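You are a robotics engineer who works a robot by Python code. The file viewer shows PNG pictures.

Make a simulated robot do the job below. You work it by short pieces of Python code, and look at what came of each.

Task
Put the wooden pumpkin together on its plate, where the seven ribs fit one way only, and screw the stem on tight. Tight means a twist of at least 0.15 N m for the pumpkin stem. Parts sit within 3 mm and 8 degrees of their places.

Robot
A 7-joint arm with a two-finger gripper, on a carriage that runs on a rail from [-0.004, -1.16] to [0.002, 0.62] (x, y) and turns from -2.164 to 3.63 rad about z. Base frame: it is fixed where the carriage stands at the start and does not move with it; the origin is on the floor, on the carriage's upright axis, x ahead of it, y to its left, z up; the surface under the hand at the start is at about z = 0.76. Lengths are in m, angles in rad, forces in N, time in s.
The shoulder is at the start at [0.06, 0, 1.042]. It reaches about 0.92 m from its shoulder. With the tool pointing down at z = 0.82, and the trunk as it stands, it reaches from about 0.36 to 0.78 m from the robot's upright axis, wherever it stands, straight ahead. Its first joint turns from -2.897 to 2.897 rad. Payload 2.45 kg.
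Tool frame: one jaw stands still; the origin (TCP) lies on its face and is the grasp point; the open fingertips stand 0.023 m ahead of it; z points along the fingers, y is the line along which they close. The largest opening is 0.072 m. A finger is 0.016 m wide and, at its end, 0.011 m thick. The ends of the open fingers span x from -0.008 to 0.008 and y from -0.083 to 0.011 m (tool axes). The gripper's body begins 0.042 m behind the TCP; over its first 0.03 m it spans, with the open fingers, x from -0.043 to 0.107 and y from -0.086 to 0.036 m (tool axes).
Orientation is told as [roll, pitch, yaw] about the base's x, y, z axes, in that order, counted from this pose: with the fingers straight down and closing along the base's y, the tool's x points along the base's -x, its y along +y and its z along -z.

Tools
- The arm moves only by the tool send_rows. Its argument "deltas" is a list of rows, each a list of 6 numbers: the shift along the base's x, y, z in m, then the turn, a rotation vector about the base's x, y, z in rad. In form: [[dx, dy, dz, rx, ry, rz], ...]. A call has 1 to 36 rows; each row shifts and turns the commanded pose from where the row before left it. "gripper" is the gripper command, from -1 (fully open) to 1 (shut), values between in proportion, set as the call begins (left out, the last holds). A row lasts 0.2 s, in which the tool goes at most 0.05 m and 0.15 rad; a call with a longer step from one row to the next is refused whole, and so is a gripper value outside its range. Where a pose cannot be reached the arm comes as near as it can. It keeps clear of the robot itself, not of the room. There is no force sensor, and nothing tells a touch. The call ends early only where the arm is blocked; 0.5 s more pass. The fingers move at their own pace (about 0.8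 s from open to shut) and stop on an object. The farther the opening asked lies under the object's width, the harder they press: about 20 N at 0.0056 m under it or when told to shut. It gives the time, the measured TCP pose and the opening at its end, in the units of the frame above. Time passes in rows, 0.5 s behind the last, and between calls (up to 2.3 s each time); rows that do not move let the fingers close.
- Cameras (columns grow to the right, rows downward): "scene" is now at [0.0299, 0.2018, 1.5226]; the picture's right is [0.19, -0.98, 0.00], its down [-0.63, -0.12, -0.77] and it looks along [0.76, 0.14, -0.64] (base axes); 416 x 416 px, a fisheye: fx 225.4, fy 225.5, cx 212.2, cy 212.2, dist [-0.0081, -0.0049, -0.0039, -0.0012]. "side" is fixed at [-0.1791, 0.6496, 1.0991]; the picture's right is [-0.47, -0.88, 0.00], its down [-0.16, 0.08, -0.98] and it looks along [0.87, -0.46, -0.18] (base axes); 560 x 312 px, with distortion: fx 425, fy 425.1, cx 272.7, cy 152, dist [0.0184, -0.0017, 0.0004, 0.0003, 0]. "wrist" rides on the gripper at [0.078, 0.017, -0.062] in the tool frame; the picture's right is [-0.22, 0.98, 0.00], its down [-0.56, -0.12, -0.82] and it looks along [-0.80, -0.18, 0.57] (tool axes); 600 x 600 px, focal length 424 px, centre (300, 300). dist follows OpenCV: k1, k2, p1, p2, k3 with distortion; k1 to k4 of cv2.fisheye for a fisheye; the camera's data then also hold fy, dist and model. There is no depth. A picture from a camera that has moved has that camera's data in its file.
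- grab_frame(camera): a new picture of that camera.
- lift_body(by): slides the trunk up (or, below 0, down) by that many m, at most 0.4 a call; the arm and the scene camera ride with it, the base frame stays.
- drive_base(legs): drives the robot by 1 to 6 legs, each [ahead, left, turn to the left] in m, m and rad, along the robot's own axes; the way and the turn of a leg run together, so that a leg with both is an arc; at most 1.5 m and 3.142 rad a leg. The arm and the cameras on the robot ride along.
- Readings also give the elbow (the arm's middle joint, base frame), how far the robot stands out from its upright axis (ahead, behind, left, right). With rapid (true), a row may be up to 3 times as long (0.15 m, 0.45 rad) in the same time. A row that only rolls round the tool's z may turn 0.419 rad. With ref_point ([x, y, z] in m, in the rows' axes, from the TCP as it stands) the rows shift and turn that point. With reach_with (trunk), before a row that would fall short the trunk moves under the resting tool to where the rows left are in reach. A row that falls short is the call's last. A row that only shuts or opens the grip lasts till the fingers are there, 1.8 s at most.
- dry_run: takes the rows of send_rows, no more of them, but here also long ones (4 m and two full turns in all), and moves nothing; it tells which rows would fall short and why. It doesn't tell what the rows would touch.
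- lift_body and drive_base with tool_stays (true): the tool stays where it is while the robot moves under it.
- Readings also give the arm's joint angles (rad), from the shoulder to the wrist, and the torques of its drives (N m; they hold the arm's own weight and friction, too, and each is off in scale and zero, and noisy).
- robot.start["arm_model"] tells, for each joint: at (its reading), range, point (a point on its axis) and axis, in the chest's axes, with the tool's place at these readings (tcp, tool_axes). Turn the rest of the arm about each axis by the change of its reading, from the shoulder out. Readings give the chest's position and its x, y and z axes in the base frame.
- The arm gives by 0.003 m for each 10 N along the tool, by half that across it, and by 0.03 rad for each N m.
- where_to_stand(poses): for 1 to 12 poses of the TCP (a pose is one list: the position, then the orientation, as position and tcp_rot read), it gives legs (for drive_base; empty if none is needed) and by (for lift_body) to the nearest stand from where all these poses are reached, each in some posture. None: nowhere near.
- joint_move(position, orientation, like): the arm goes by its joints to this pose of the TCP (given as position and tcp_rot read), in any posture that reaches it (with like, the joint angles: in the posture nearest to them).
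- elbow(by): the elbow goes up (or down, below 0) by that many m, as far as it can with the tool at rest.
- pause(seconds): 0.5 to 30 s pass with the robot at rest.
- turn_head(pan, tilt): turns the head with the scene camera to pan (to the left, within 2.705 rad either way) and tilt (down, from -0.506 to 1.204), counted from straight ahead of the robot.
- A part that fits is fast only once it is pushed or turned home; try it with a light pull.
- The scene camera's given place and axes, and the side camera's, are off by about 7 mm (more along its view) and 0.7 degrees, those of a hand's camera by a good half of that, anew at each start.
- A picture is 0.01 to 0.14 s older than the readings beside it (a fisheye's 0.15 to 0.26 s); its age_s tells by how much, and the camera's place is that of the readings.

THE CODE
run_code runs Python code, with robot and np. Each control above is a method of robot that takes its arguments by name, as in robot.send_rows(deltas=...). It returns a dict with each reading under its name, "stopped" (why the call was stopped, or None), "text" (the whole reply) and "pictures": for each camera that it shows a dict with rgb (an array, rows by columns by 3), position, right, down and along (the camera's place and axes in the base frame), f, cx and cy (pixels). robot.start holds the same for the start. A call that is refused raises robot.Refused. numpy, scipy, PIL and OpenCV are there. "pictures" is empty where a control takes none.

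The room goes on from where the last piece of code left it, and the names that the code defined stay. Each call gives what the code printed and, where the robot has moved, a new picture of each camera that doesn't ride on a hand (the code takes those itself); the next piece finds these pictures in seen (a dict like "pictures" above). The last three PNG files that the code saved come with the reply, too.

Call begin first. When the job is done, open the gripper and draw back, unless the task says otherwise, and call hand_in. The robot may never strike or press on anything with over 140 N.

Request:
begin()

```text
The code runs in /workdir/runs/start0.
time_s: 0.0
position: [0.4056, 0.2674, 1.1194]
tcp_rot: [0.0, 0.0, -0.001]
opening: 0.0722
joint angles: [-0.522, 0.248, 0.164, 1.836, -0.391, 1.248, 0.36]
joint torques: [-0.9, -13.59, -0.37, -8.17, -0.18, -0.13, -0.01]
elbow: [0.1747, 0.0727, 1.4254]
trunk travel left (down, up): [-0.525, 0.065]
robot x, y, heading: [0.0038, -0.0001, -0.002]
stands out: [0.463, 0.228, 0.831, 1.37]
chest position: [-0.0, -0.0003, 1.0421]
chest axes: [[1.0, 0.0, 0.0], [0.0, 1.0, 0.0], [0.0, 0.0, 1.0]]
head pan, tilt: [0.188, 0.693]
at 0 s; pictures: scene, side
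```

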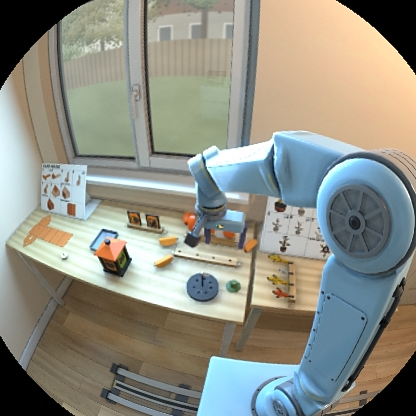

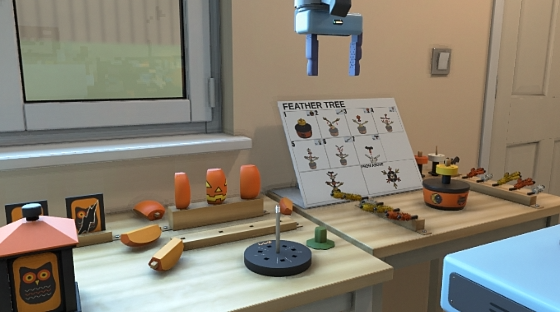

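```python
import cv2, json
from PIL import Image
print({k:v for k,v in robot.start.items() if k not in('pictures','text')})
for k,v in robot.start['pictures'].items():
    print(k,{a:b for a,b in v.items() if a!='rgb'})
r=robot.grab_frame(camera='wrist')
print(r['text'])
w=r['pictures']['wrist']
print({a:b for a,b in w.items() if a!='rgb'})
Image.fromarray(w['rgb']).resize((1200,1200),Image.LANCZOS).save('w.png')
Image.fromarray(robot.start['pictures']['side']['rgb']).resize((1680,936),Image.LANCZOS).save('side.png')
Image.fromarray(robot.start['pictures']['scene']['rgb']).resize((1248,1248),Image.LANCZOS).save('scene.png')
```

```text
{'stopped': None, 'time_s': 0.0, 'position': [0.4056, 0.2674, 1.1194], 'tcp_rot': [0.0, 0.0, -0.001], 'opening': 0.0722, 'joint angles': [-0.522, 0.248, 0.164, 1.836, -0.391, 1.248, 0.36], 'joint torques': [-0.9, -13.59, -0.37, -8.17, -0.18, -0.13, -0.01], 'elbow': [0.1747, 0.0727, 1.4254], 'trunk travel left (down, up)': [-0.525, 0.065], 'robot x, y, heading': [0.0038, -0.0001, -0.002], 'stands out': [0.463, 0.228, 0.831, 1.37], 'chest position': [-0.0, -0.0003, 1.0421], 'chest axes': [[1.0, 0.0, 0.0], [0.0, 1.0, 0.0], [0.0, 0.0, 1.0]], 'head pan, tilt': [0.188, 0.693], 'arm_model': {'at': [-0.5222, 0.24853, 0.16424, 1.83644, -0.39148, 1.24721, 0.35867], 'range': [[-2.86234, 2.86234], [-1.46608, 2.05949], [-2.56563, 2.56563], [0.03491, 2.56563], [-2.86234, 2.86234], [-2.86234, 2.86234], [-3.00197, 3.00197]], 'point': [[0.06, 0.0, -0.1684], [0.06, 0.0, 0.0], [0.086, 0.015, 0.118], [0.1751, 0.0735, 0.3841], [0.2595, 0.1428, 0.3668], [0.406, 0.2673, 0.2591], [0.406, 0.2673, 0.1891]], 'axis': [[0.0, 0.0, -1.0], [-0.4989, 0.8667, 0.0], [0.2131, 0.1227, 0.9693], [-0.6295, 0.776, 0.0402], [0.665, 0.5648, -0.4886], [-0.304, 0.8108, -0.5002], [0.0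, 0.0, -1.0]], 'slides': [False, False, False, False, False, False, False], 'tcp': [0.406, 0.2673, 0.0775], 'tool_axes': [[-1.0, 0.0001, 0.0], [0.0001, 1.0, 0.0], [0.0, 0.0, -1.0]]}}
scene {'position': array([0.0299, 0.2018, 1.5226]), 'right': array([ 0.1877, -0.9822,  0.    ]), 'down': array([-0.6279, -0.12  , -0.769 ]), 'along': array([ 0.7553,  0.1444, -0.6393]), 'f': 225.4, 'cx': 212.2, 'cy': 212.2, 'fy': 225.5, 'dist': array([-0.0081, -0.0049, -0.0039, -0.0012]), 'model': 'fisheye', 'age_s': 0.216}
wrist {'position': array([0.328 , 0.2855, 1.1815]), 'right': array([2.181e-01, 9.759e-01, 8.000e-04]), 'down': array([ 0.5582, -0.1254,  0.8202]), 'along': array([ 0.8005, -0.1784, -0.5722]), 'f': 424.1, 'cx': 300.0, 'cy': 300.0, 'age_s': 0.026}
side {'position': array([-0.1791,  0.6496,  1.0991]), 'right': array([-0.466 , -0.8848,  0.    ]), 'down': array([-0.1585,  0.0835, -0.9838]), 'along': array([ 0.8705, -0.4584, -0.1792]), 'f': 425.0, 'cx': 272.7, 'cy': 152.0, 'fy': 425.1, 'dist': array([ 0.0184, -0.0017,  0.0004,  0.0003,  0.    ]), 'model': 'radial', 'age_s': 0.094}
taken
{'position': array([0.328 , 0.2855, 1.1815]), 'right': array([2.181e-01, 9.759e-01, 8.000e-04]), 'down': array([ 0.5582, -0.1254,  0.8202]), 'along': array([ 0.8005, -0.1784, -0.5722]), 'f': 424.1, 'cx': 300.0, 'cy': 300.0, 'age_s': 0.026}
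at 0 s; pictures: w.png, side.png, scene.png
```

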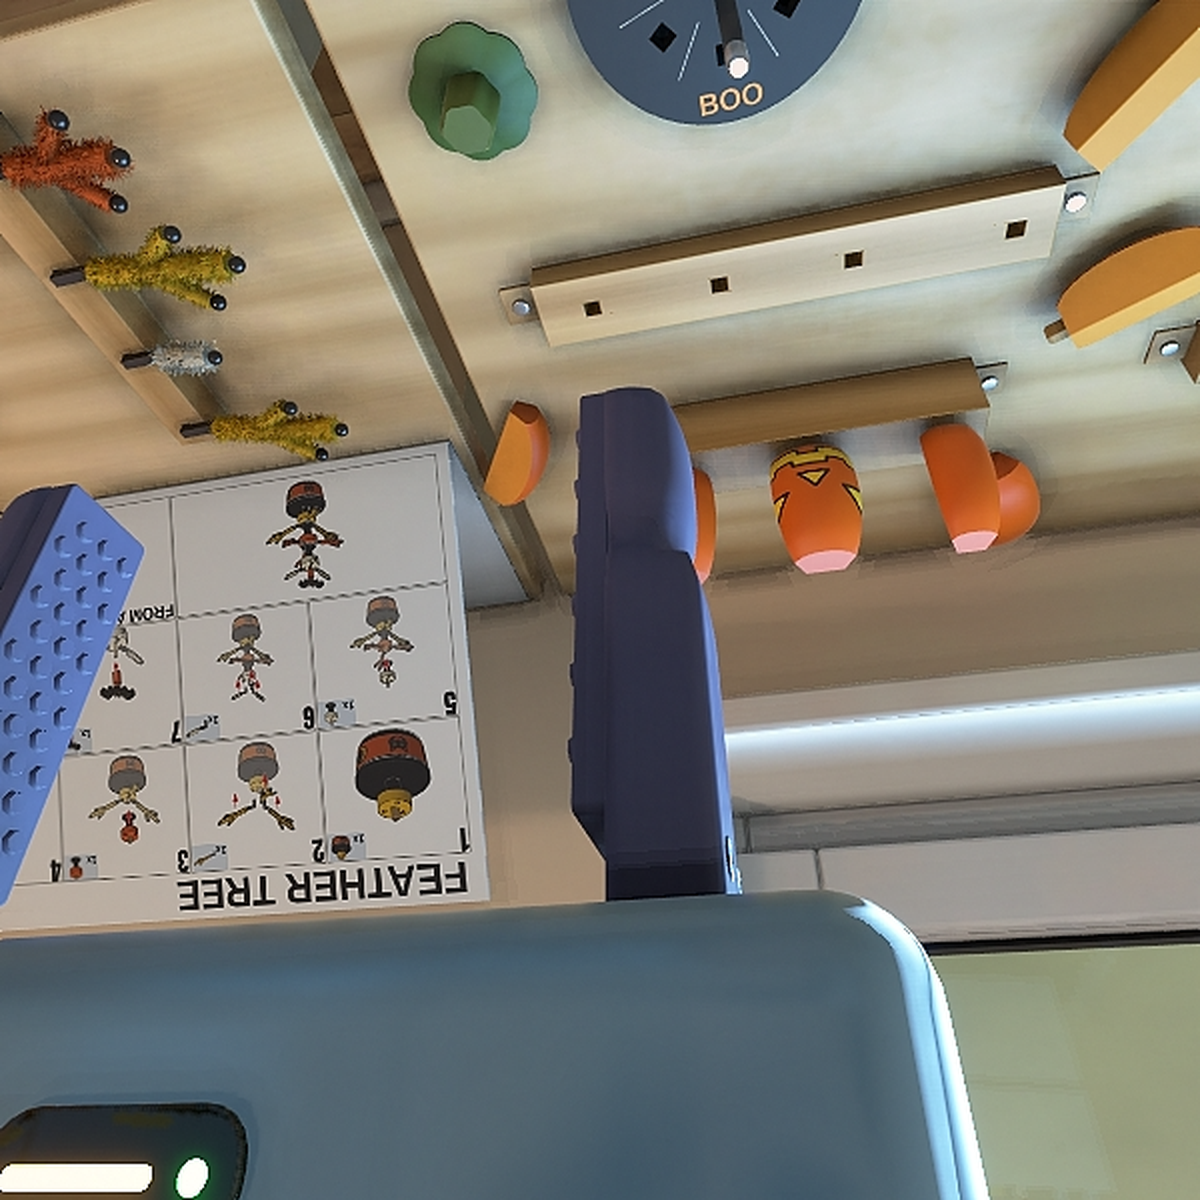

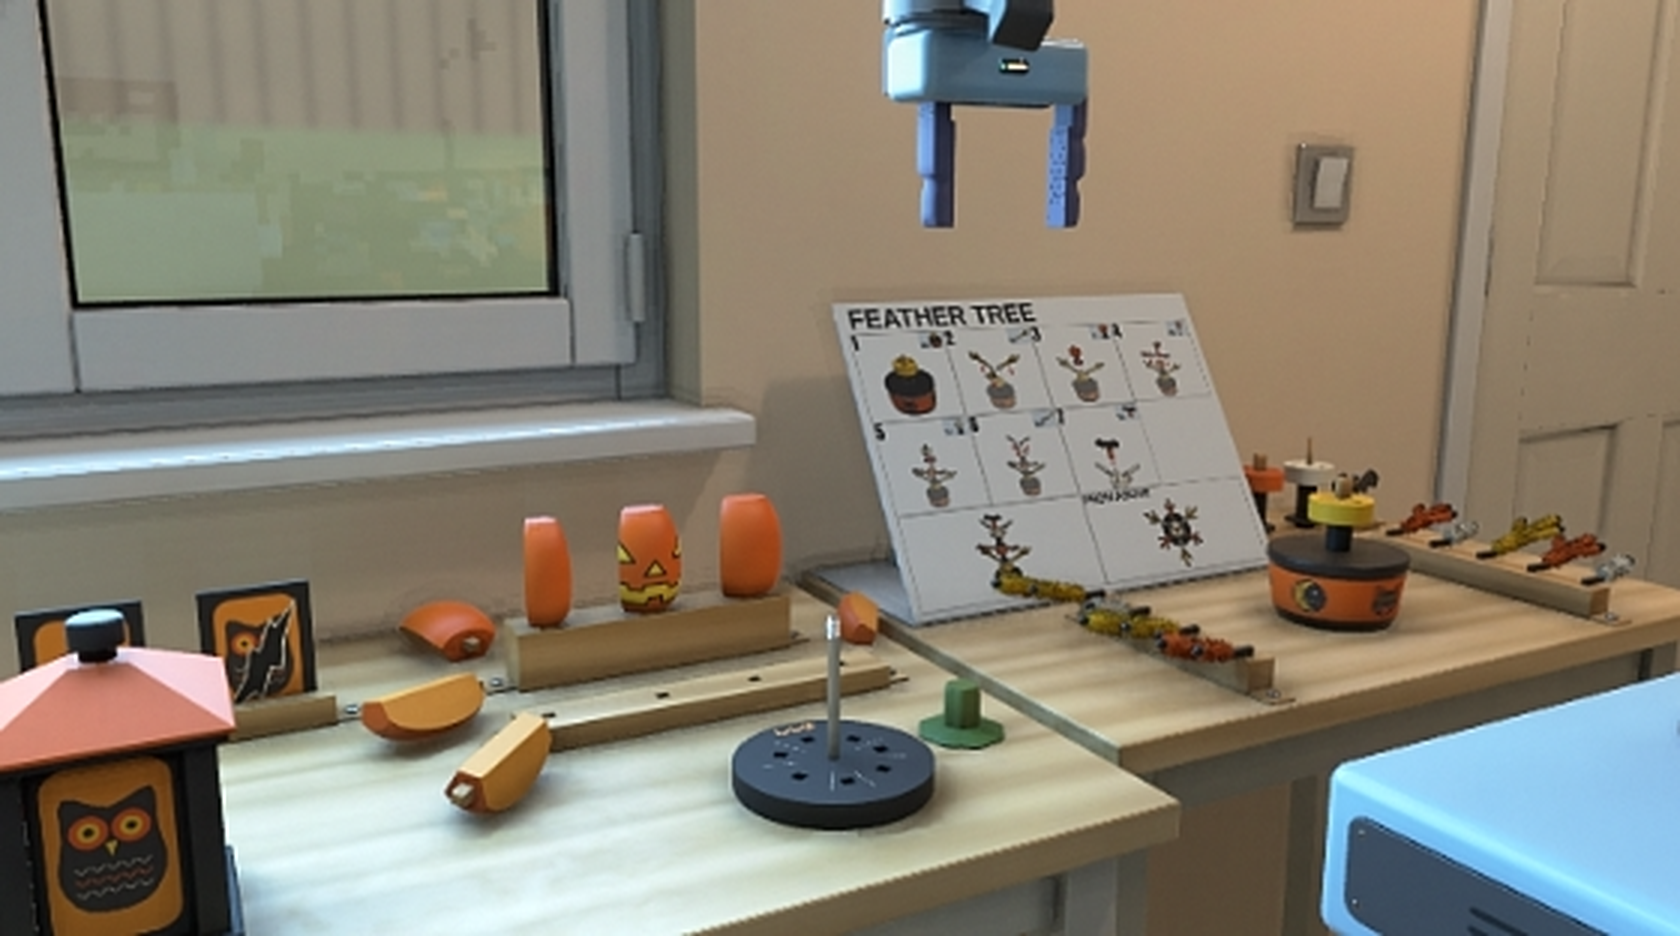

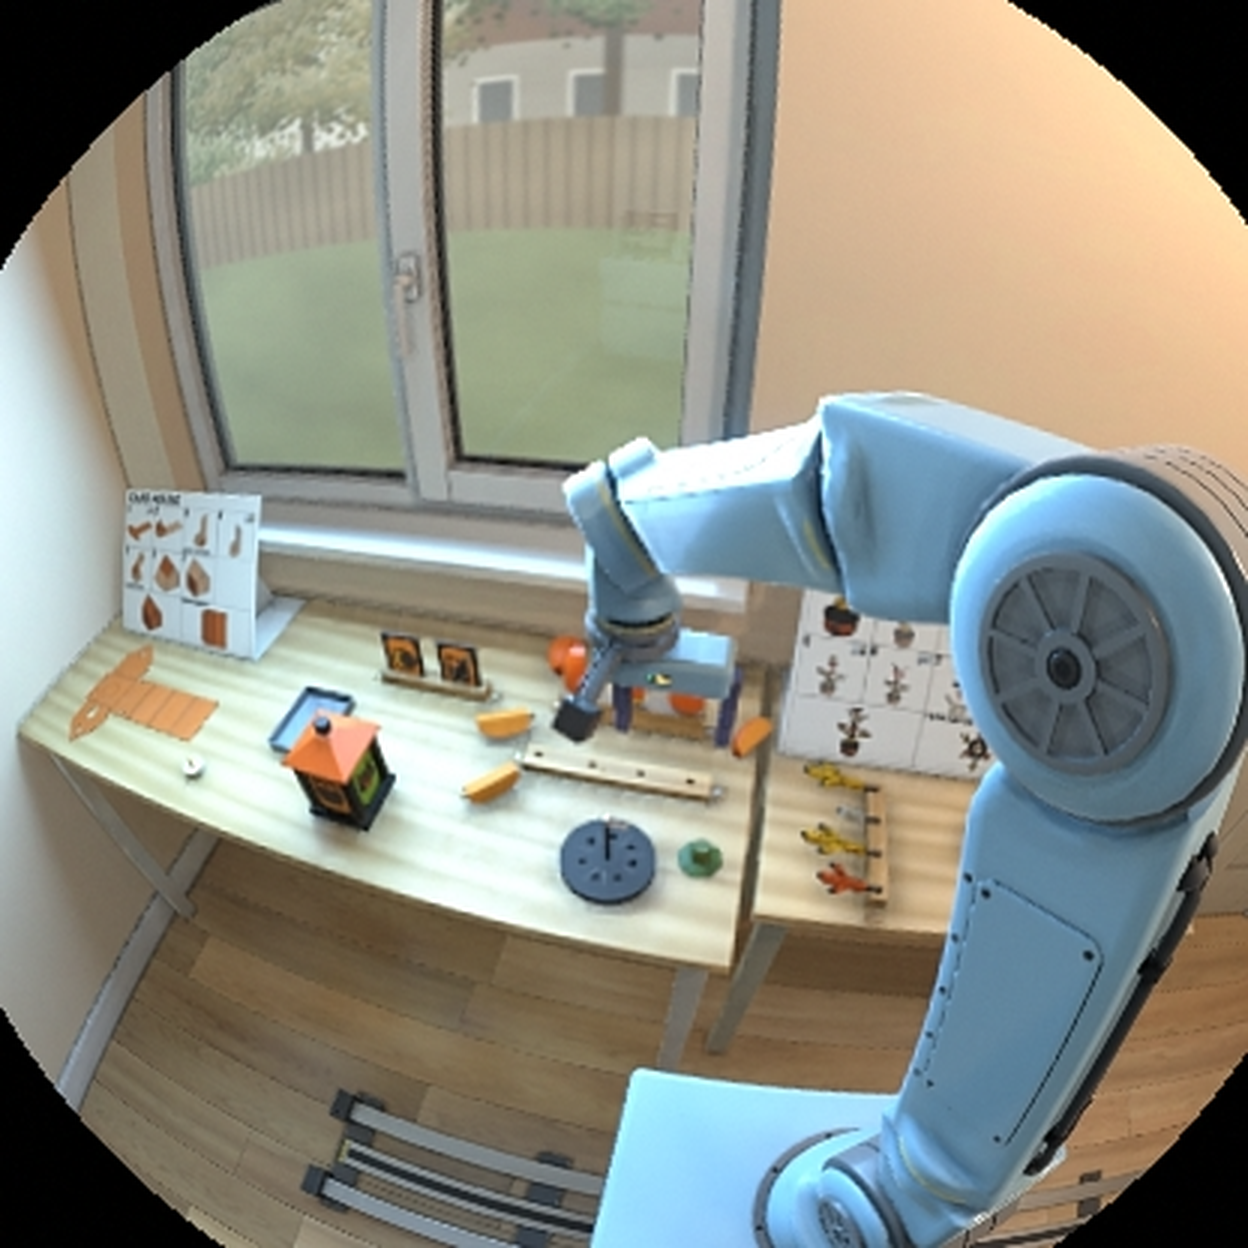

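```python
import time, pickle
from scipy.spatial.transform import Rotation as Rot
R0=np.diag([-1.,1,-1])
def rpy2R(rpy): return Rot.from_euler('xyz',rpy).as_matrix()@R0
def R2rpy(R): return Rot.from_matrix(R@R0.T).as_euler('xyz')
S={'last':robot.start}
def pose(r=None):
    r=r or S['last']
    return np.array(r['position'],float), rpy2R(r['tcp_rot'])
def ray(c,u,v):
    if c.get('model')=='fisheye':
        K=np.array([[c['f'],0,c['cx']],[0,c['fy'],c['cy']],[0,0,1]])
        x,y=cv2.fisheye.undistortPoints(np.array([[[u,v]]],float),K,np.array(c['dist'],float))[0,0]
    elif c.get('model')=='radial':
        K=np.array([[c['f'],0,c['cx']],[0,c['fy'],c['cy']],[0,0,1]])
        x,y=cv2.undistortPoints(np.array([[[u,v]]],float),K,np.array(c['dist'],float))[0,0]
    else:
        x,y=(u-c['cx'])/c['f'],(v-c['cy'])/c['f']
    d=x*c['right']+y*c['down']+c['along']
    return np.array(c['position']),d/np.linalg.norm(d)
def onz(c,u,v,z):
    o,d=ray(c,u,v); return o+d*(z-o[2])/d[2]
def tri(obs):
    A=np.zeros((3,3));b=np.zeros(3)
    for c,u,v in obs:
        o,d=ray(c,u,v);M=np.eye(3)-np.outer(d,d);A+=M;b+=M@o
    p=np.linalg.solve(A,b)
    res=[np.linalg.norm(np.cross(p-ray(c,u,v)[0],ray(c,u,v)[1])) for c,u,v in obs]
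    return p,np.array(res)
np.set_printoptions(precision=4,suppress=True,linewidth=160)
sd=robot.start['pictures']['side'];sc=robot.start['pictures']['scene']
print('rod top',tri([(w,738/2,67/2),(sd,833/3,620/3)]))
print('stem top',tri([(w,468/2,128/2),(sd,962/3,684/3),(sc,703/3,848/3)]))
print('face rib top',tri([(w,828/2,560/2),(sd,643/3,509/3)]))
print('L rib top',tri([(w,974/2,542/2),(sd,540/3,520/3)]))
print('hole',tri([(w,853/2,259/2),(sd,661/3,695/3)]))
print('hole',tri([(w,719/2,285/2),(sd,755/3,679/3)]))
for n,(u,v) in dict(plate=(608,862),a=(490,783),b=(505,723),c=(570,660),d=(750,737),lantern=(345,800)).items(): print(n,onz(sc,u/3,v/3,0.775))
print(robot.start['text'])
```

```text
rod top (array([0.4675, 0.3011, 0.866 ]), array([0.0019, 0.0019]))
stem top (array([0.4903, 0.1963, 0.8039]), array([0.0074, 0.0071, 0.0098]))
face rib top (array([0.7265, 0.3266, 0.8865]), array([0.003, 0.003]))
L rib top (array([0.7282, 0.4055, 0.8862]), array([0.0027, 0.0027]))
hole (array([0.6123, 0.3569, 0.7799]), array([0.0015, 0.0015]))
hole (array([0.6124, 0.2861, 0.7794]), array([0.0022, 0.0022]))
plate [0.4668 0.3223 0.775 ]
a [0.5578 0.5129 0.775 ]
b [0.6733 0.529  0.775 ]
c [0.8324 0.4682 0.775 ]
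d [0.7152 0.1609 0.775 ]
lantern [0.4745 0.7128 0.775 ]
time_s: 0.0
position: [0.4056, 0.2674, 1.1194]
tcp_rot: [0.0, 0.0, -0.001]
opening: 0.0722
joint angles: [-0.522, 0.248, 0.164, 1.836, -0.391, 1.248, 0.36]
joint torques: [-0.9, -13.59, -0.37, -8.17, -0.18, -0.13, -0.01]
elbow: [0.1747, 0.0727, 1.4254]
trunk travel left (down, up): [-0.525, 0.065]
robot x, y, heading: [0.0038, -0.0001, -0.002]
stands out: [0.463, 0.228, 0.831, 1.37]
chest position: [-0.0, -0.0003, 1.0421]
chest axes: [[1.0, 0.0, 0.0], [0.0, 1.0, 0.0], [0.0, 0.0, 1.0]]
head pan, tilt: [0.188, 0.693]
at 0 s; pictures: none, as the robot has not moved
```

```python
import os
os.makedirs('shots',exist_ok=True)
p0,Rr=pose()
CAM_P=Rr.T@(w['position']-p0); CAM_R=Rr.T@np.stack([w['right'],w['down'],w['along']],1)
print(CAM_P,CAM_R)
S['cmd']=(p0.copy(),Rr.copy())
SH=[]
def upd(r):
    S['last']=r
    if r.get('stopped'): print('STOPPED:',r['stopped'])
    return r
def rows_to(p,R,p0,R0_,step=0.04,rstep=0.13,nmin=1):
    dp=np.array(p,float)-p0; rv=Rot.from_matrix(R@R0_.T).as_rotvec()
    n=int(max(nmin,np.ceil(np.linalg.norm(dp)/step-1e-9),np.ceil(np.linalg.norm(rv)/rstep-1e-9)))
    return [list(dp/n)+list(rv/n)]*n
def st(r=None):
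    r=r or S['last']
    print('t',r['time_s'],'p',r['position'],'rpy',r['tcp_rot'],'open',r['opening'],'q',r['joint angles'],'tq',r['joint torques'])
def move(p=None,R=None,g=None,step=0.04,rstep=0.13,quiet=False,frm='cmd',**kw):
    pc,Rc=S['cmd'] if frm=='cmd' else pose()
    p=pc if p is None else np.array(p,float); R=Rc if R is None else R
    rows=rows_to(p,R,pc,Rc,step,rstep)
    ok=True
    while rows:
        a=dict(deltas=[[float(x) for x in r_] for r_ in rows[:36]],**kw)
        if g is not None: a['gripper']=float(g)
        r=upd(robot.send_rows(**a)); rows=rows[36:]
        if r.get('stopped'): ok=False;print(r['text']);break
    S['cmd']=(p.copy(),R.copy()) if ok else pose()
    pm,Rm=pose()
    if not quiet: print('p',pm,'err mm',(pm-p)*1000,'rot err deg',np.degrees(Rot.from_matrix(Rm@R.T).as_rotvec()),'open',r['opening'],'q',r['joint angles'])
    return ok
def dry(p,R):
    pc,Rc=S['cmd']
    dp=np.array(p,float)-pc; rv=Rot.from_matrix(R@Rc.T).as_rotvec()
    return robot.dry_run(deltas=[[float(x) for x in list(dp/4)+list(rv/4)]]*4)['text']
def shot(name=None,scale=2,flip=False):
    r=robot.grab_frame(camera='wrist'); c=dict(r['pictures']['wrist'])
    c['tp'],c['tR']=pose(); c['id']=len(SH); SH.append(c)
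    pickle.dump(c,open('shots/%03d.pkl'%c['id'],'wb'))
    if name:
        Image.fromarray(c['rgb']).resize((int(600*scale),int(600*scale)),Image.LANCZOS).save(name)
    print('shot',c['id'])
    return c
def viewpose(target,R,u,v,dist):
    d=np.array([(u-300)/424.1,(v-300)/424.1,1]);d/=np.linalg.norm(d)
    return np.array(target)-R@(CAM_P+CAM_R@d*dist)
w['tp'],w['tR']=p0,Rr; w['id']=0; SH.append(w)
R=rpy2R([0,0.5,0]); 
print(R[:,2])
p=viewpose([0.468,0.305,0.78],R,260,130,0.27); print(p)
print(dry(p,R))
```

```text
[ 0.0776  0.018  -0.0621] [[-0.2171 -0.5583 -0.8007]
 [ 0.9761 -0.1248 -0.1776]
 [-0.0008 -0.8202  0.5722]]
[-0.4794  0.     -0.8776]
[0.4923 0.3418 0.9523]
every row is in reach
at 0 s; pictures: scene, side
```

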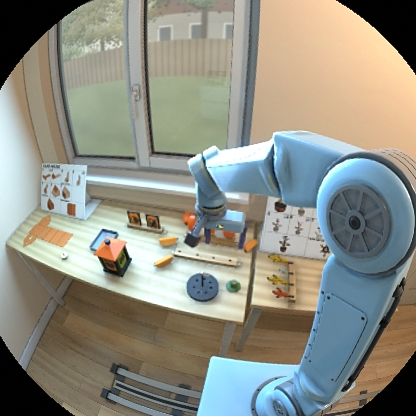

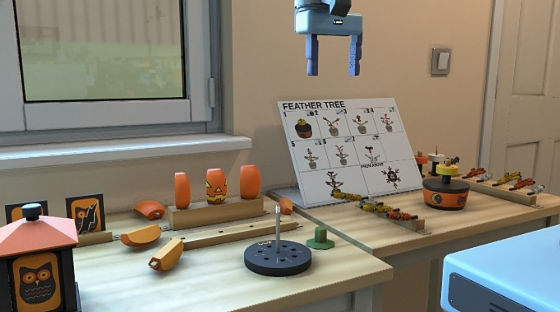

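```python
move(p+[0,0,0.02],R); c=shot('w.png'); st()
```

```text
p [0.4949 0.343  0.975 ] err mm [2.6109 1.1916 2.6948] rot err deg [-0.1509 -0.172   0.1395] open 0.0722 q [-0.466, 0.866, 0.215, 1.295, -0.382, 1.682, 0.082]
shot 1
t 1.5 p [0.4949, 0.343, 0.975] rpy [-0.003, 0.497, 0.001] open 0.0722 q [-0.466, 0.866, 0.215, 1.295, -0.382, 1.682, 0.082] tq [-1.06, -23.4, 0.59, -6.66, 0.24, 0.36, 0.04]
at 2 s; pictures: scene, side, w.png
```

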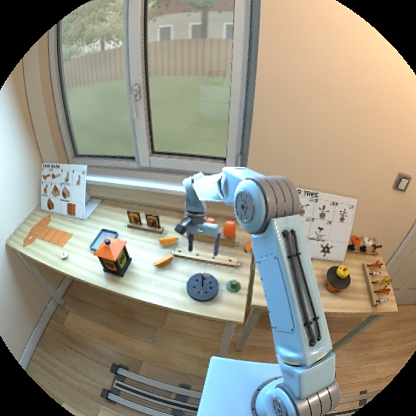

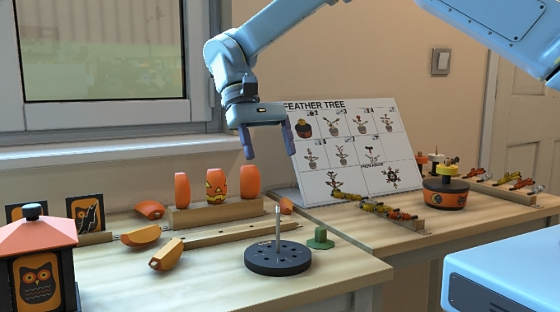

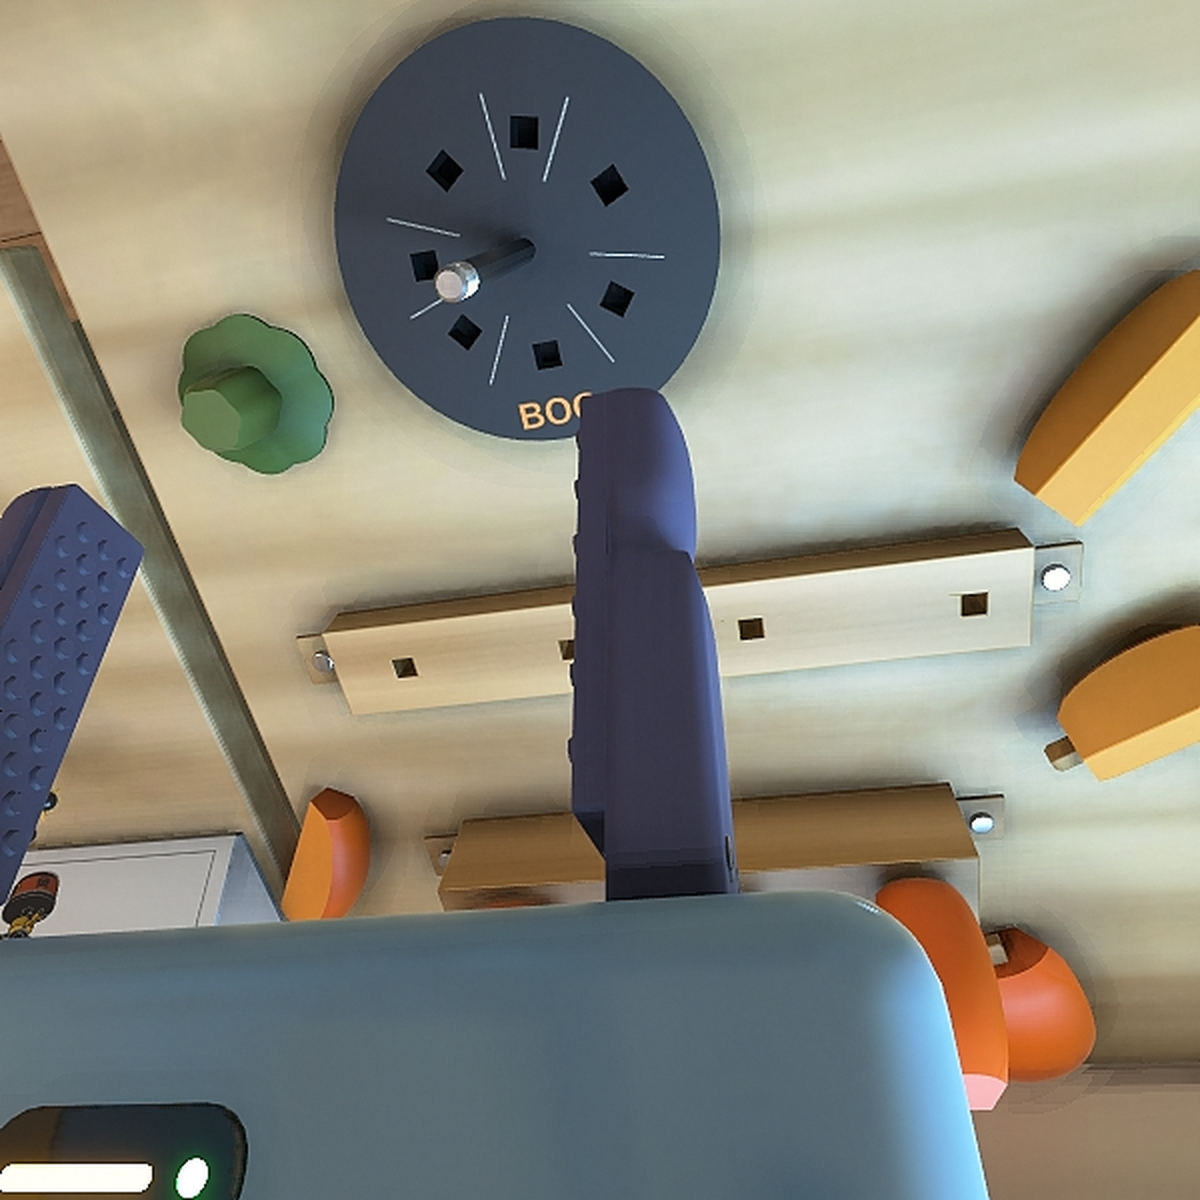

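```python
r=robot.grab_frame(camera='wrist'); print({k:v for k,v in r.items() if k!='pictures'}); print(r['pictures']['wrist']['position'], SH[-1]['position'])
upd(robot.pause(seconds=0.5)); st()
upd(robot.pause(seconds=1)); st()
print(S['cmd'][0])
upd(robot.send_rows(deltas=[[0,0,0,0,0,0]])); st()
c=shot()
```

```text
{'stopped': None, 'text': 'taken', 'taken': ''}
[0.4549 0.36   1.0665] [0.4549 0.36   1.0665]
t 2.0 p [0.4943, 0.3421, 0.9735] rpy [-0.003, 0.497, -0.001] open 0.0722 q [-0.466, 0.864, 0.215, 1.297, -0.38, 1.677, 0.084] tq [-0.64, -24.11, 0.72, -6.97, 0.19, 0.32, 0.01]
t 3.0 p [0.4942, 0.3421, 0.9736] rpy [-0.003, 0.497, -0.001] open 0.0722 q [-0.466, 0.864, 0.215, 1.297, -0.38, 1.677, 0.084] tq [-0.88, -24.52, 0.19, -6.99, 0.17, 0.34, 0.06]
[0.4923 0.3418 0.9723]
t 3.3 p [0.4942, 0.3421, 0.9736] rpy [-0.003, 0.497, -0.001] open 0.0722 q [-0.466, 0.864, 0.215, 1.297, -0.38, 1.677, 0.084] tq [-1.07, -24.07, 1.11, -6.69, 0.21, 0.37, 0.05]
shot 2
at 3 s; pictures: scene, side
```

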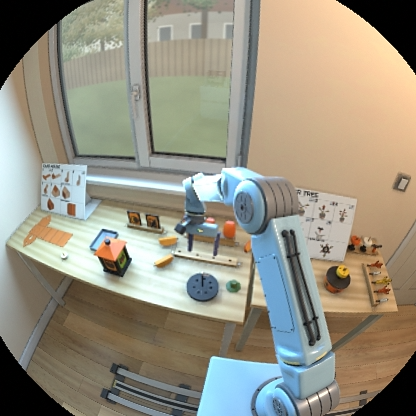

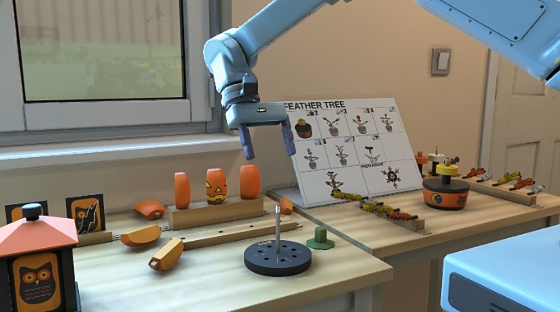

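```python
def settle(t=0.6): upd(robot.pause(seconds=t))
def go(p=None,R=None,g=None,**kw):
    ok=move(p,R,g,quiet=True,**kw); settle(); pm,Rm=pose(); pc,Rc=S['cmd']
    print('p',pm,'err mm',np.round((pm-pc)*1000,1),'rot err',np.round(np.degrees(Rot.from_matrix(Rm@Rc.T).as_rotvec()),2),'open',S['last']['opening'],'q',S['last']['joint angles'])
    return ok
def sheet(ids,name,cols=3,sz=600):
    n=len(ids);rows=(n+cols-1)//cols
    im=Image.new('RGB',(cols*sz,rows*sz))
    for k,i in enumerate(ids):
        im.paste(Image.fromarray(SH[i]['rgb']).resize((sz,sz),Image.LANCZOS),((k%cols)*sz,(k//cols)*sz))
    im.save(name)
PC=np.array([0.468,0.305,0.78])
views=[([0,0.5,0.7],200,160,0.27),([0,0.35,1.3],200,160,0.28),([0,0.1,0.5],200,140,0.30),([0,0.2,-0.5],420,120,0.30),([0,0.4,-1.2],200,160,0.29),([0,0.7,-0.3],180,200,0.27)]
for rpy,u,v,d in views:
    R=rpy2R(rpy);p=viewpose(PC,R,u,v,d);print(rpy,p,p+R@CAM_P,dry(p,R))
```

```text
[0, 0.5, 0.7] [0.4323 0.3713 0.9412] [0.3914 0.3604 1.0329] every row is in reach
[0, 0.35, 1.3] [0.3908 0.3149 0.9508] [0.3596 0.27   1.0358] every row is in reach
[0, 0.1, 0.5] [0.3838 0.3511 0.9657] [0.3128 0.3329 1.0352] every row is in reach
[0, 0.2, -0.5] [0.3951 0.2782 0.9779] [0.3478 0.3245 1.0542] every row is in reach
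[0, 0.4, -1.2] [0.5414 0.3382 0.9604] [0.5411 0.3888 1.0478] every row is in reach
[0, 0.7, -0.3] [0.5199 0.3826 0.9301] [0.5067 0.4056 1.0276] every row is in reach
at 3 s; pictures: scene, side
```

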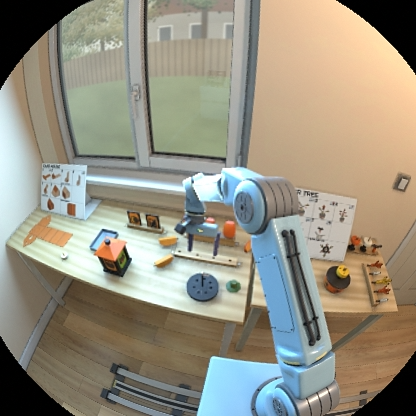

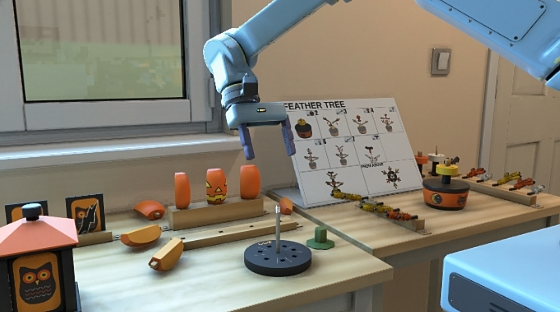

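```python
ids=[]
for rpy,u,v,d in views:
    R=rpy2R(rpy);p=viewpose(PC,R,u,v,d)
    if not go(p,R): break
    ids.append(shot()['id'])
sheet(ids,'w.png')
```

```text
p [0.4335 0.3713 0.9411] err mm [ 1.2  0.  -0.1] rot err [0.08 0.06 0.06] open 0.0722 q [-0.606, 0.892, 0.293, 1.374, -0.667, 1.682, -0.295]
shot 3
p [0.3907 0.3139 0.9484] err mm [-0.1 -1.  -2.4] rot err [-0.11  0.25  0.15] open 0.0722 q [-0.553, 0.675, 0.382, 1.801, -0.775, 1.274, -0.489]
shot 4
p [0.3834 0.3522 0.9654] err mm [-0.4  1.1 -0.3] rot err [0.15 0.08 0.15] open 0.0722 q [-0.588, 0.59, 0.311, 1.843, -0.44, 0.974, 0.223]
shot 5
p [0.3943 0.2789 0.976 ] err mm [-0.8  0.7 -1.9] rot err [-0.05  0.03  0.07] open 0.0722 q [-0.482, 0.48, 0.176, 2.0, -0.087, 0.885, 0.798]
shot 6
p [0.5425 0.3392 0.9597] err mm [ 1.1  1.  -0.7] rot err [ 0.02 -0.05  0.15] open 0.0722 q [-0.44, 0.759, 0.086, 1.529, 0.188, 0.997, 1.133]
shot 7
p [0.519  0.3817 0.9299] err mm [-0.9 -0.9 -0.2] rot err [-0.01  0.12 -0.02] open 0.0722 q [-0.391, 1.086, 0.349, 1.066, -0.309, 1.77, 0.302]
shot 8
at 18 s; pictures: scene, side, w.png
```

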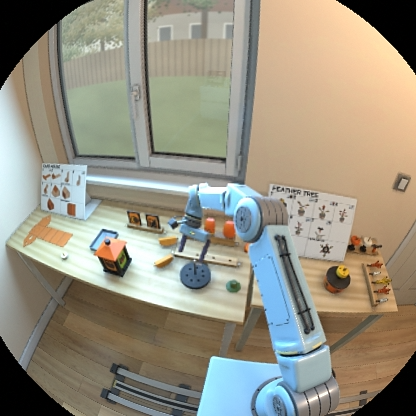

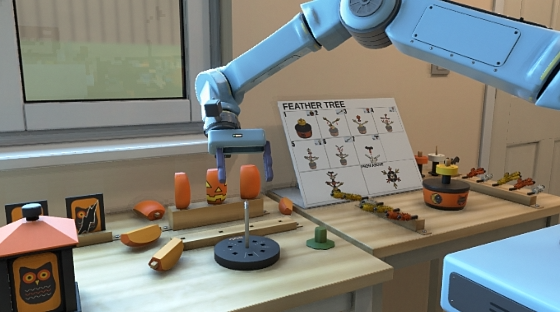

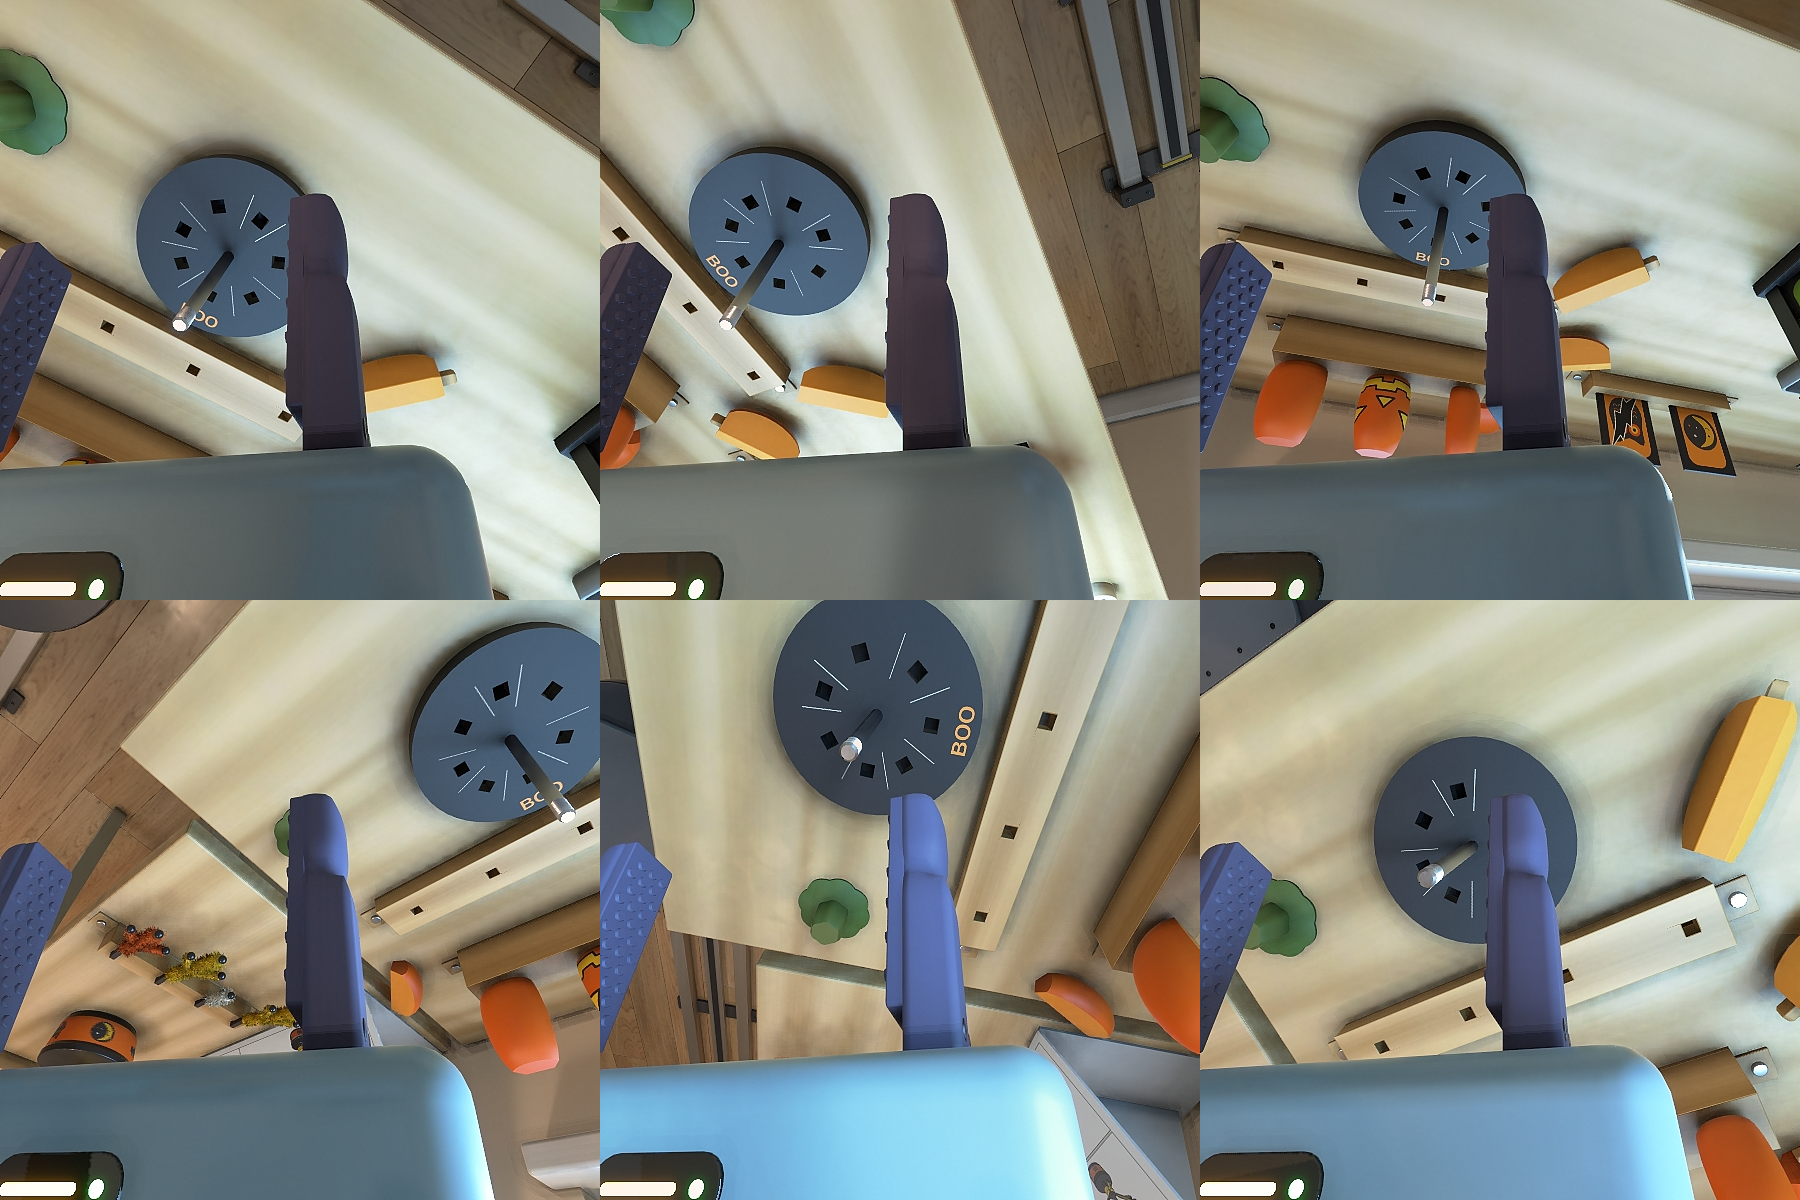

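```python
print('before: rod base',onz(SH[2],528/2,247/2,0.778),'BOO',onz(SH[2],557/2,412/2,0.778))
print('before rod top', tri([(SH[0],738/2,67/2),(SH[1],456/2,283/2)]))
rb={3:(230,255),4:(179,243),5:(243,210),6:(511,138),7:(277,113),8:(272,246)}
for i,(u,v) in rb.items(): print(i,onz(SH[i],u,v,0.778))
print('rod top',tri([(SH[3],179,325),(SH[4],125,325),(SH[5],228,302),(SH[6],568,217),(SH[7],250,149),(SH[8],229,276)]))
print('BOO',onz(SH[4],122,271,0.778),onz(SH[7],362,131,0.778))
a=Image.fromarray(sd['rgb']).resize((1120,624),Image.LANCZOS);b=Image.fromarray(seen['side']['rgb']).resize((1120,624),Image.LANCZOS)
im=Image.new('RGB',(1120,1248));im.paste(a,(0,0));im.paste(b,(0,624));im.save('side.png')
```

```text
before: rod base [0.4674 0.3033 0.778 ] BOO [0.5207 0.3012 0.778 ]
before rod top (array([0.4675, 0.3028, 0.8683]), array([0.0003, 0.0003]))
3 [0.5146 0.3451 0.778 ]
4 [0.5155 0.345  0.778 ]
5 [0.5143 0.3425 0.778 ]
6 [0.5134 0.3419 0.778 ]
7 [0.5114 0.3419 0.778 ]
8 [0.5137 0.3409 0.778 ]
rod top (array([0.513 , 0.3431, 0.8709]), array([0.0016, 0.0014, 0.0011, 0.0021, 0.0008, 0.0007]))
BOO [0.5687 0.3456 0.778 ] [0.563  0.3414 0.778 ]
at 18 s; pictures: side.png
```

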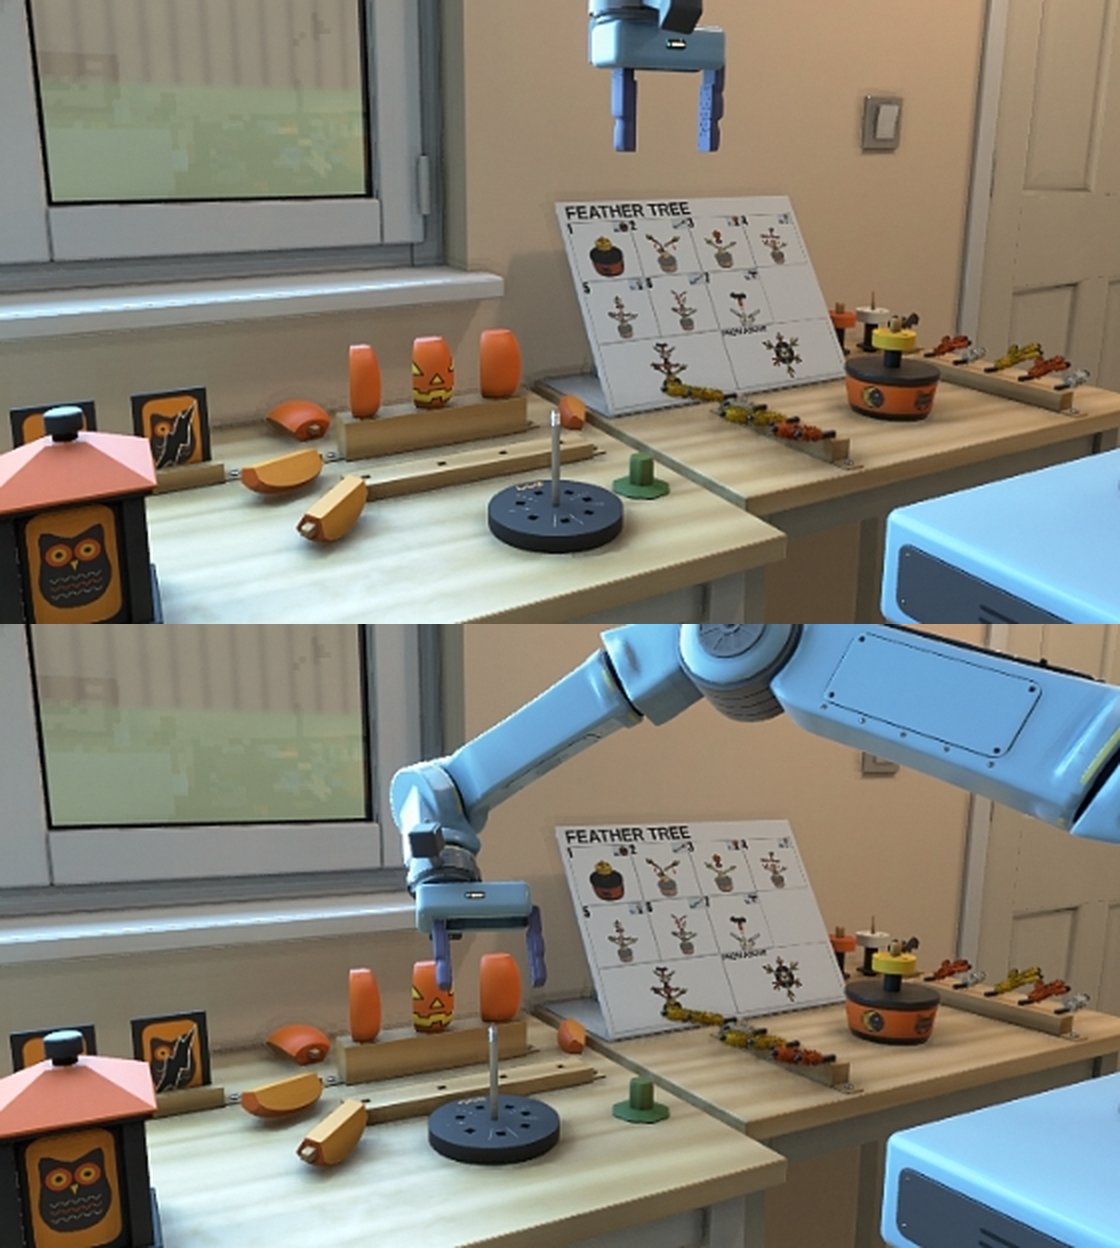

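```python
from scipy.optimize import least_squares
from scipy import ndimage as ndi
def toolpose_of(c):
    Rc=np.stack([c['right'],c['down'],c['along']],1)
    U,_,Vt=np.linalg.svd(Rc);Rc=U@Vt
    Rt=Rc@CAM_R.T
    return np.array(c['position'])-Rt@CAM_P,Rt
# mean nominal mount over all shots
CAM_P=np.mean([c['tR'].T@(c['position']-c['tp']) for c in SH],0)
CAM_R=Rot.from_matrix([c['tR'].T@np.stack([c['right'],c['down'],c['along']],1) for c in SH]).mean().as_matrix()
print(CAM_P,CAM_R)
for c in SH: print(np.round((c['tR'].T@(c['position']-c['tp'])-CAM_P)*1000,2), np.round(np.degrees(Rot.from_matrix(toolpose_of(c)[1]@c['tR'].T).as_rotvec()),3))
CAL={'x':np.zeros(7)}
def campose(c,x=None):
    x=CAL['x'] if x is None else x
    pt,Rt=toolpose_of(c)
    return pt+Rt@(CAM_P+x[:3]), Rt@CAM_R@Rot.from_rotvec(x[3:6]).as_matrix(), 424.1*(1+x[6])
def proj(c,P,x=None):
    o,Rc,f=campose(c,x); q=(np.atleast_2d(P)-o)@Rc
    return np.stack([300+f*q[:,0]/q[:,2],300+f*q[:,1]/q[:,2]],1)
def wray(c,u,v):
    o,Rc,f=campose(c); d=Rc@np.array([(u-300)/f,(v-300)/f,1]); return o,d/np.linalg.norm(d)
def wonz(c,u,v,z):
    o,d=wray(c,u,v); return o+d*(z-o[2])/d[2]
def wtri(obs):
    A=np.zeros((3,3));b=np.zeros(3)
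    for c,u,v in obs:
        o,d=wray(c,u,v);M=np.eye(3)-np.outer(d,d);A+=M;b+=M@o
    p=np.linalg.solve(A,b)
    return p,np.array([np.linalg.norm(proj(c,p)[0]-[u,v]) for c,u,v in obs])
def blob(c,u,v,rad=14,up=4):
    g=c['rgb'].astype(np.float32).mean(2)
    u0,v0=int(round(u))-rad,int(round(v))-rad
    if u0<0 or v0<0 or u0+2*rad>=600 or v0+2*rad>=600: return None
    P=cv2.resize(g[v0:v0+2*rad+1,u0:u0+2*rad+1],None,fx=up,fy=up,interpolation=cv2.INTER_CUBIC)
    bg=np.median(P); th=bg*0.68
    m=ndi.binary_opening(ndi.binary_fill_holes(P<th),iterations=3); lab,n=ndi.label(m)
    best=None
    for k in range(1,n+1):
        ys,xs=np.nonzero(lab==k)
        if len(ys)<25*up*up: continue
        if ys.min()==0 or xs.min()==0 or ys.max()==P.shape[0]-1 or xs.max()==P.shape[1]-1: continue
        cu,cv_=u0+(xs.mean()+.5)/up,v0+(ys.mean()+.5)/up   # pixel-edge coordinates
        d=np.hypot(cu-u,cv_-v)
        if best is None or d<best[0]: best=(d,cu,cv_,len(ys)/up/up)
    return best
hp=[(194,204),(223,235),(218,271),(180,283),(139,255),(131,226),(147,202)]
H0=np.array([wonz(SH[4],u,v,0.778) for u,v in hp]); print(H0)
RK0=np.array([wonz(SH[2],u/2,v/2,0.779) for u,v in [(404,667),(570,650),(751,628),(974,603)]]);print(RK0)
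PTS=np.vstack([H0,RK0,H0-[0.0465,0.040,0]])
obs=[]
vis=[]
for i in [0,2,3,4,5,6,7,8]:
    c=SH[i];im=c['rgb'].copy()
    for k,P in enumerate(PTS):
        if (i<=2 and k<7) or (i>2 and k>=11): continue
        u,v=proj(c,P)[0]; b=blob(c,u,v,rad=18)
        if b and b[0]<9:
            obs.append((i,k,b[1],b[2],b[3])); cv2.circle(im,(int(b[1]),int(b[2])),2,(255,0,0),-1); cv2.putText(im,str(k),(int(b[1])+8,int(b[2])),0,0.45,(0,255,0),1)
    vis.append(im)
Image.fromarray(np.vstack([np.hstack(vis[:4]),np.hstack(vis[4:])])).save('w.png')
print(len(obs))
```

```text
[ 0.078   0.0173 -0.0623] [[-0.2175 -0.5601 -0.7993]
 [ 0.9761 -0.1249 -0.1781]
 [-0.     -0.819   0.5739]]
[-0.37  0.68  0.23] [ 0.017 -0.127  0.025]
[ 0.78 -0.48  0.91] [0.102 0.142 0.007]
[0.3  0.53 0.19] [ 0.059 -0.006  0.086]
[ 0.8   1.3  -0.34] [-0.019 -0.085 -0.042]
[-0.16  0.32 -1.65] [ 0.086 -0.087 -0.068]
[ 0.02 -0.02 -0.05] [-0.035  0.112  0.064]
[-1.26 -0.92 -0.4 ] [-0.134  0.084  0.019]
[-0.18 -1.51 -0.19] [ 0.057 -0.045 -0.034]
[0.07 0.1  1.29] [-0.028 -0.003 -0.077]
[[0.4889 0.326  0.778 ]
 [0.4838 0.3531 0.778 ]
 [0.5031 0.3758 0.778 ]
 [0.5351 0.3725 0.778 ]
 [0.548  0.3404 0.778 ]
 [0.5381 0.3201 0.778 ]
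 [0.5166 0.3112 0.778 ]]
[[0.6131 0.2164 0.779 ]
 [0.6141 0.2863 0.779 ]
 [0.6137 0.3573 0.779 ]
 [0.614  0.4376 0.779 ]]
59
at 18 s; pictures: none, as the robot has not moved
```

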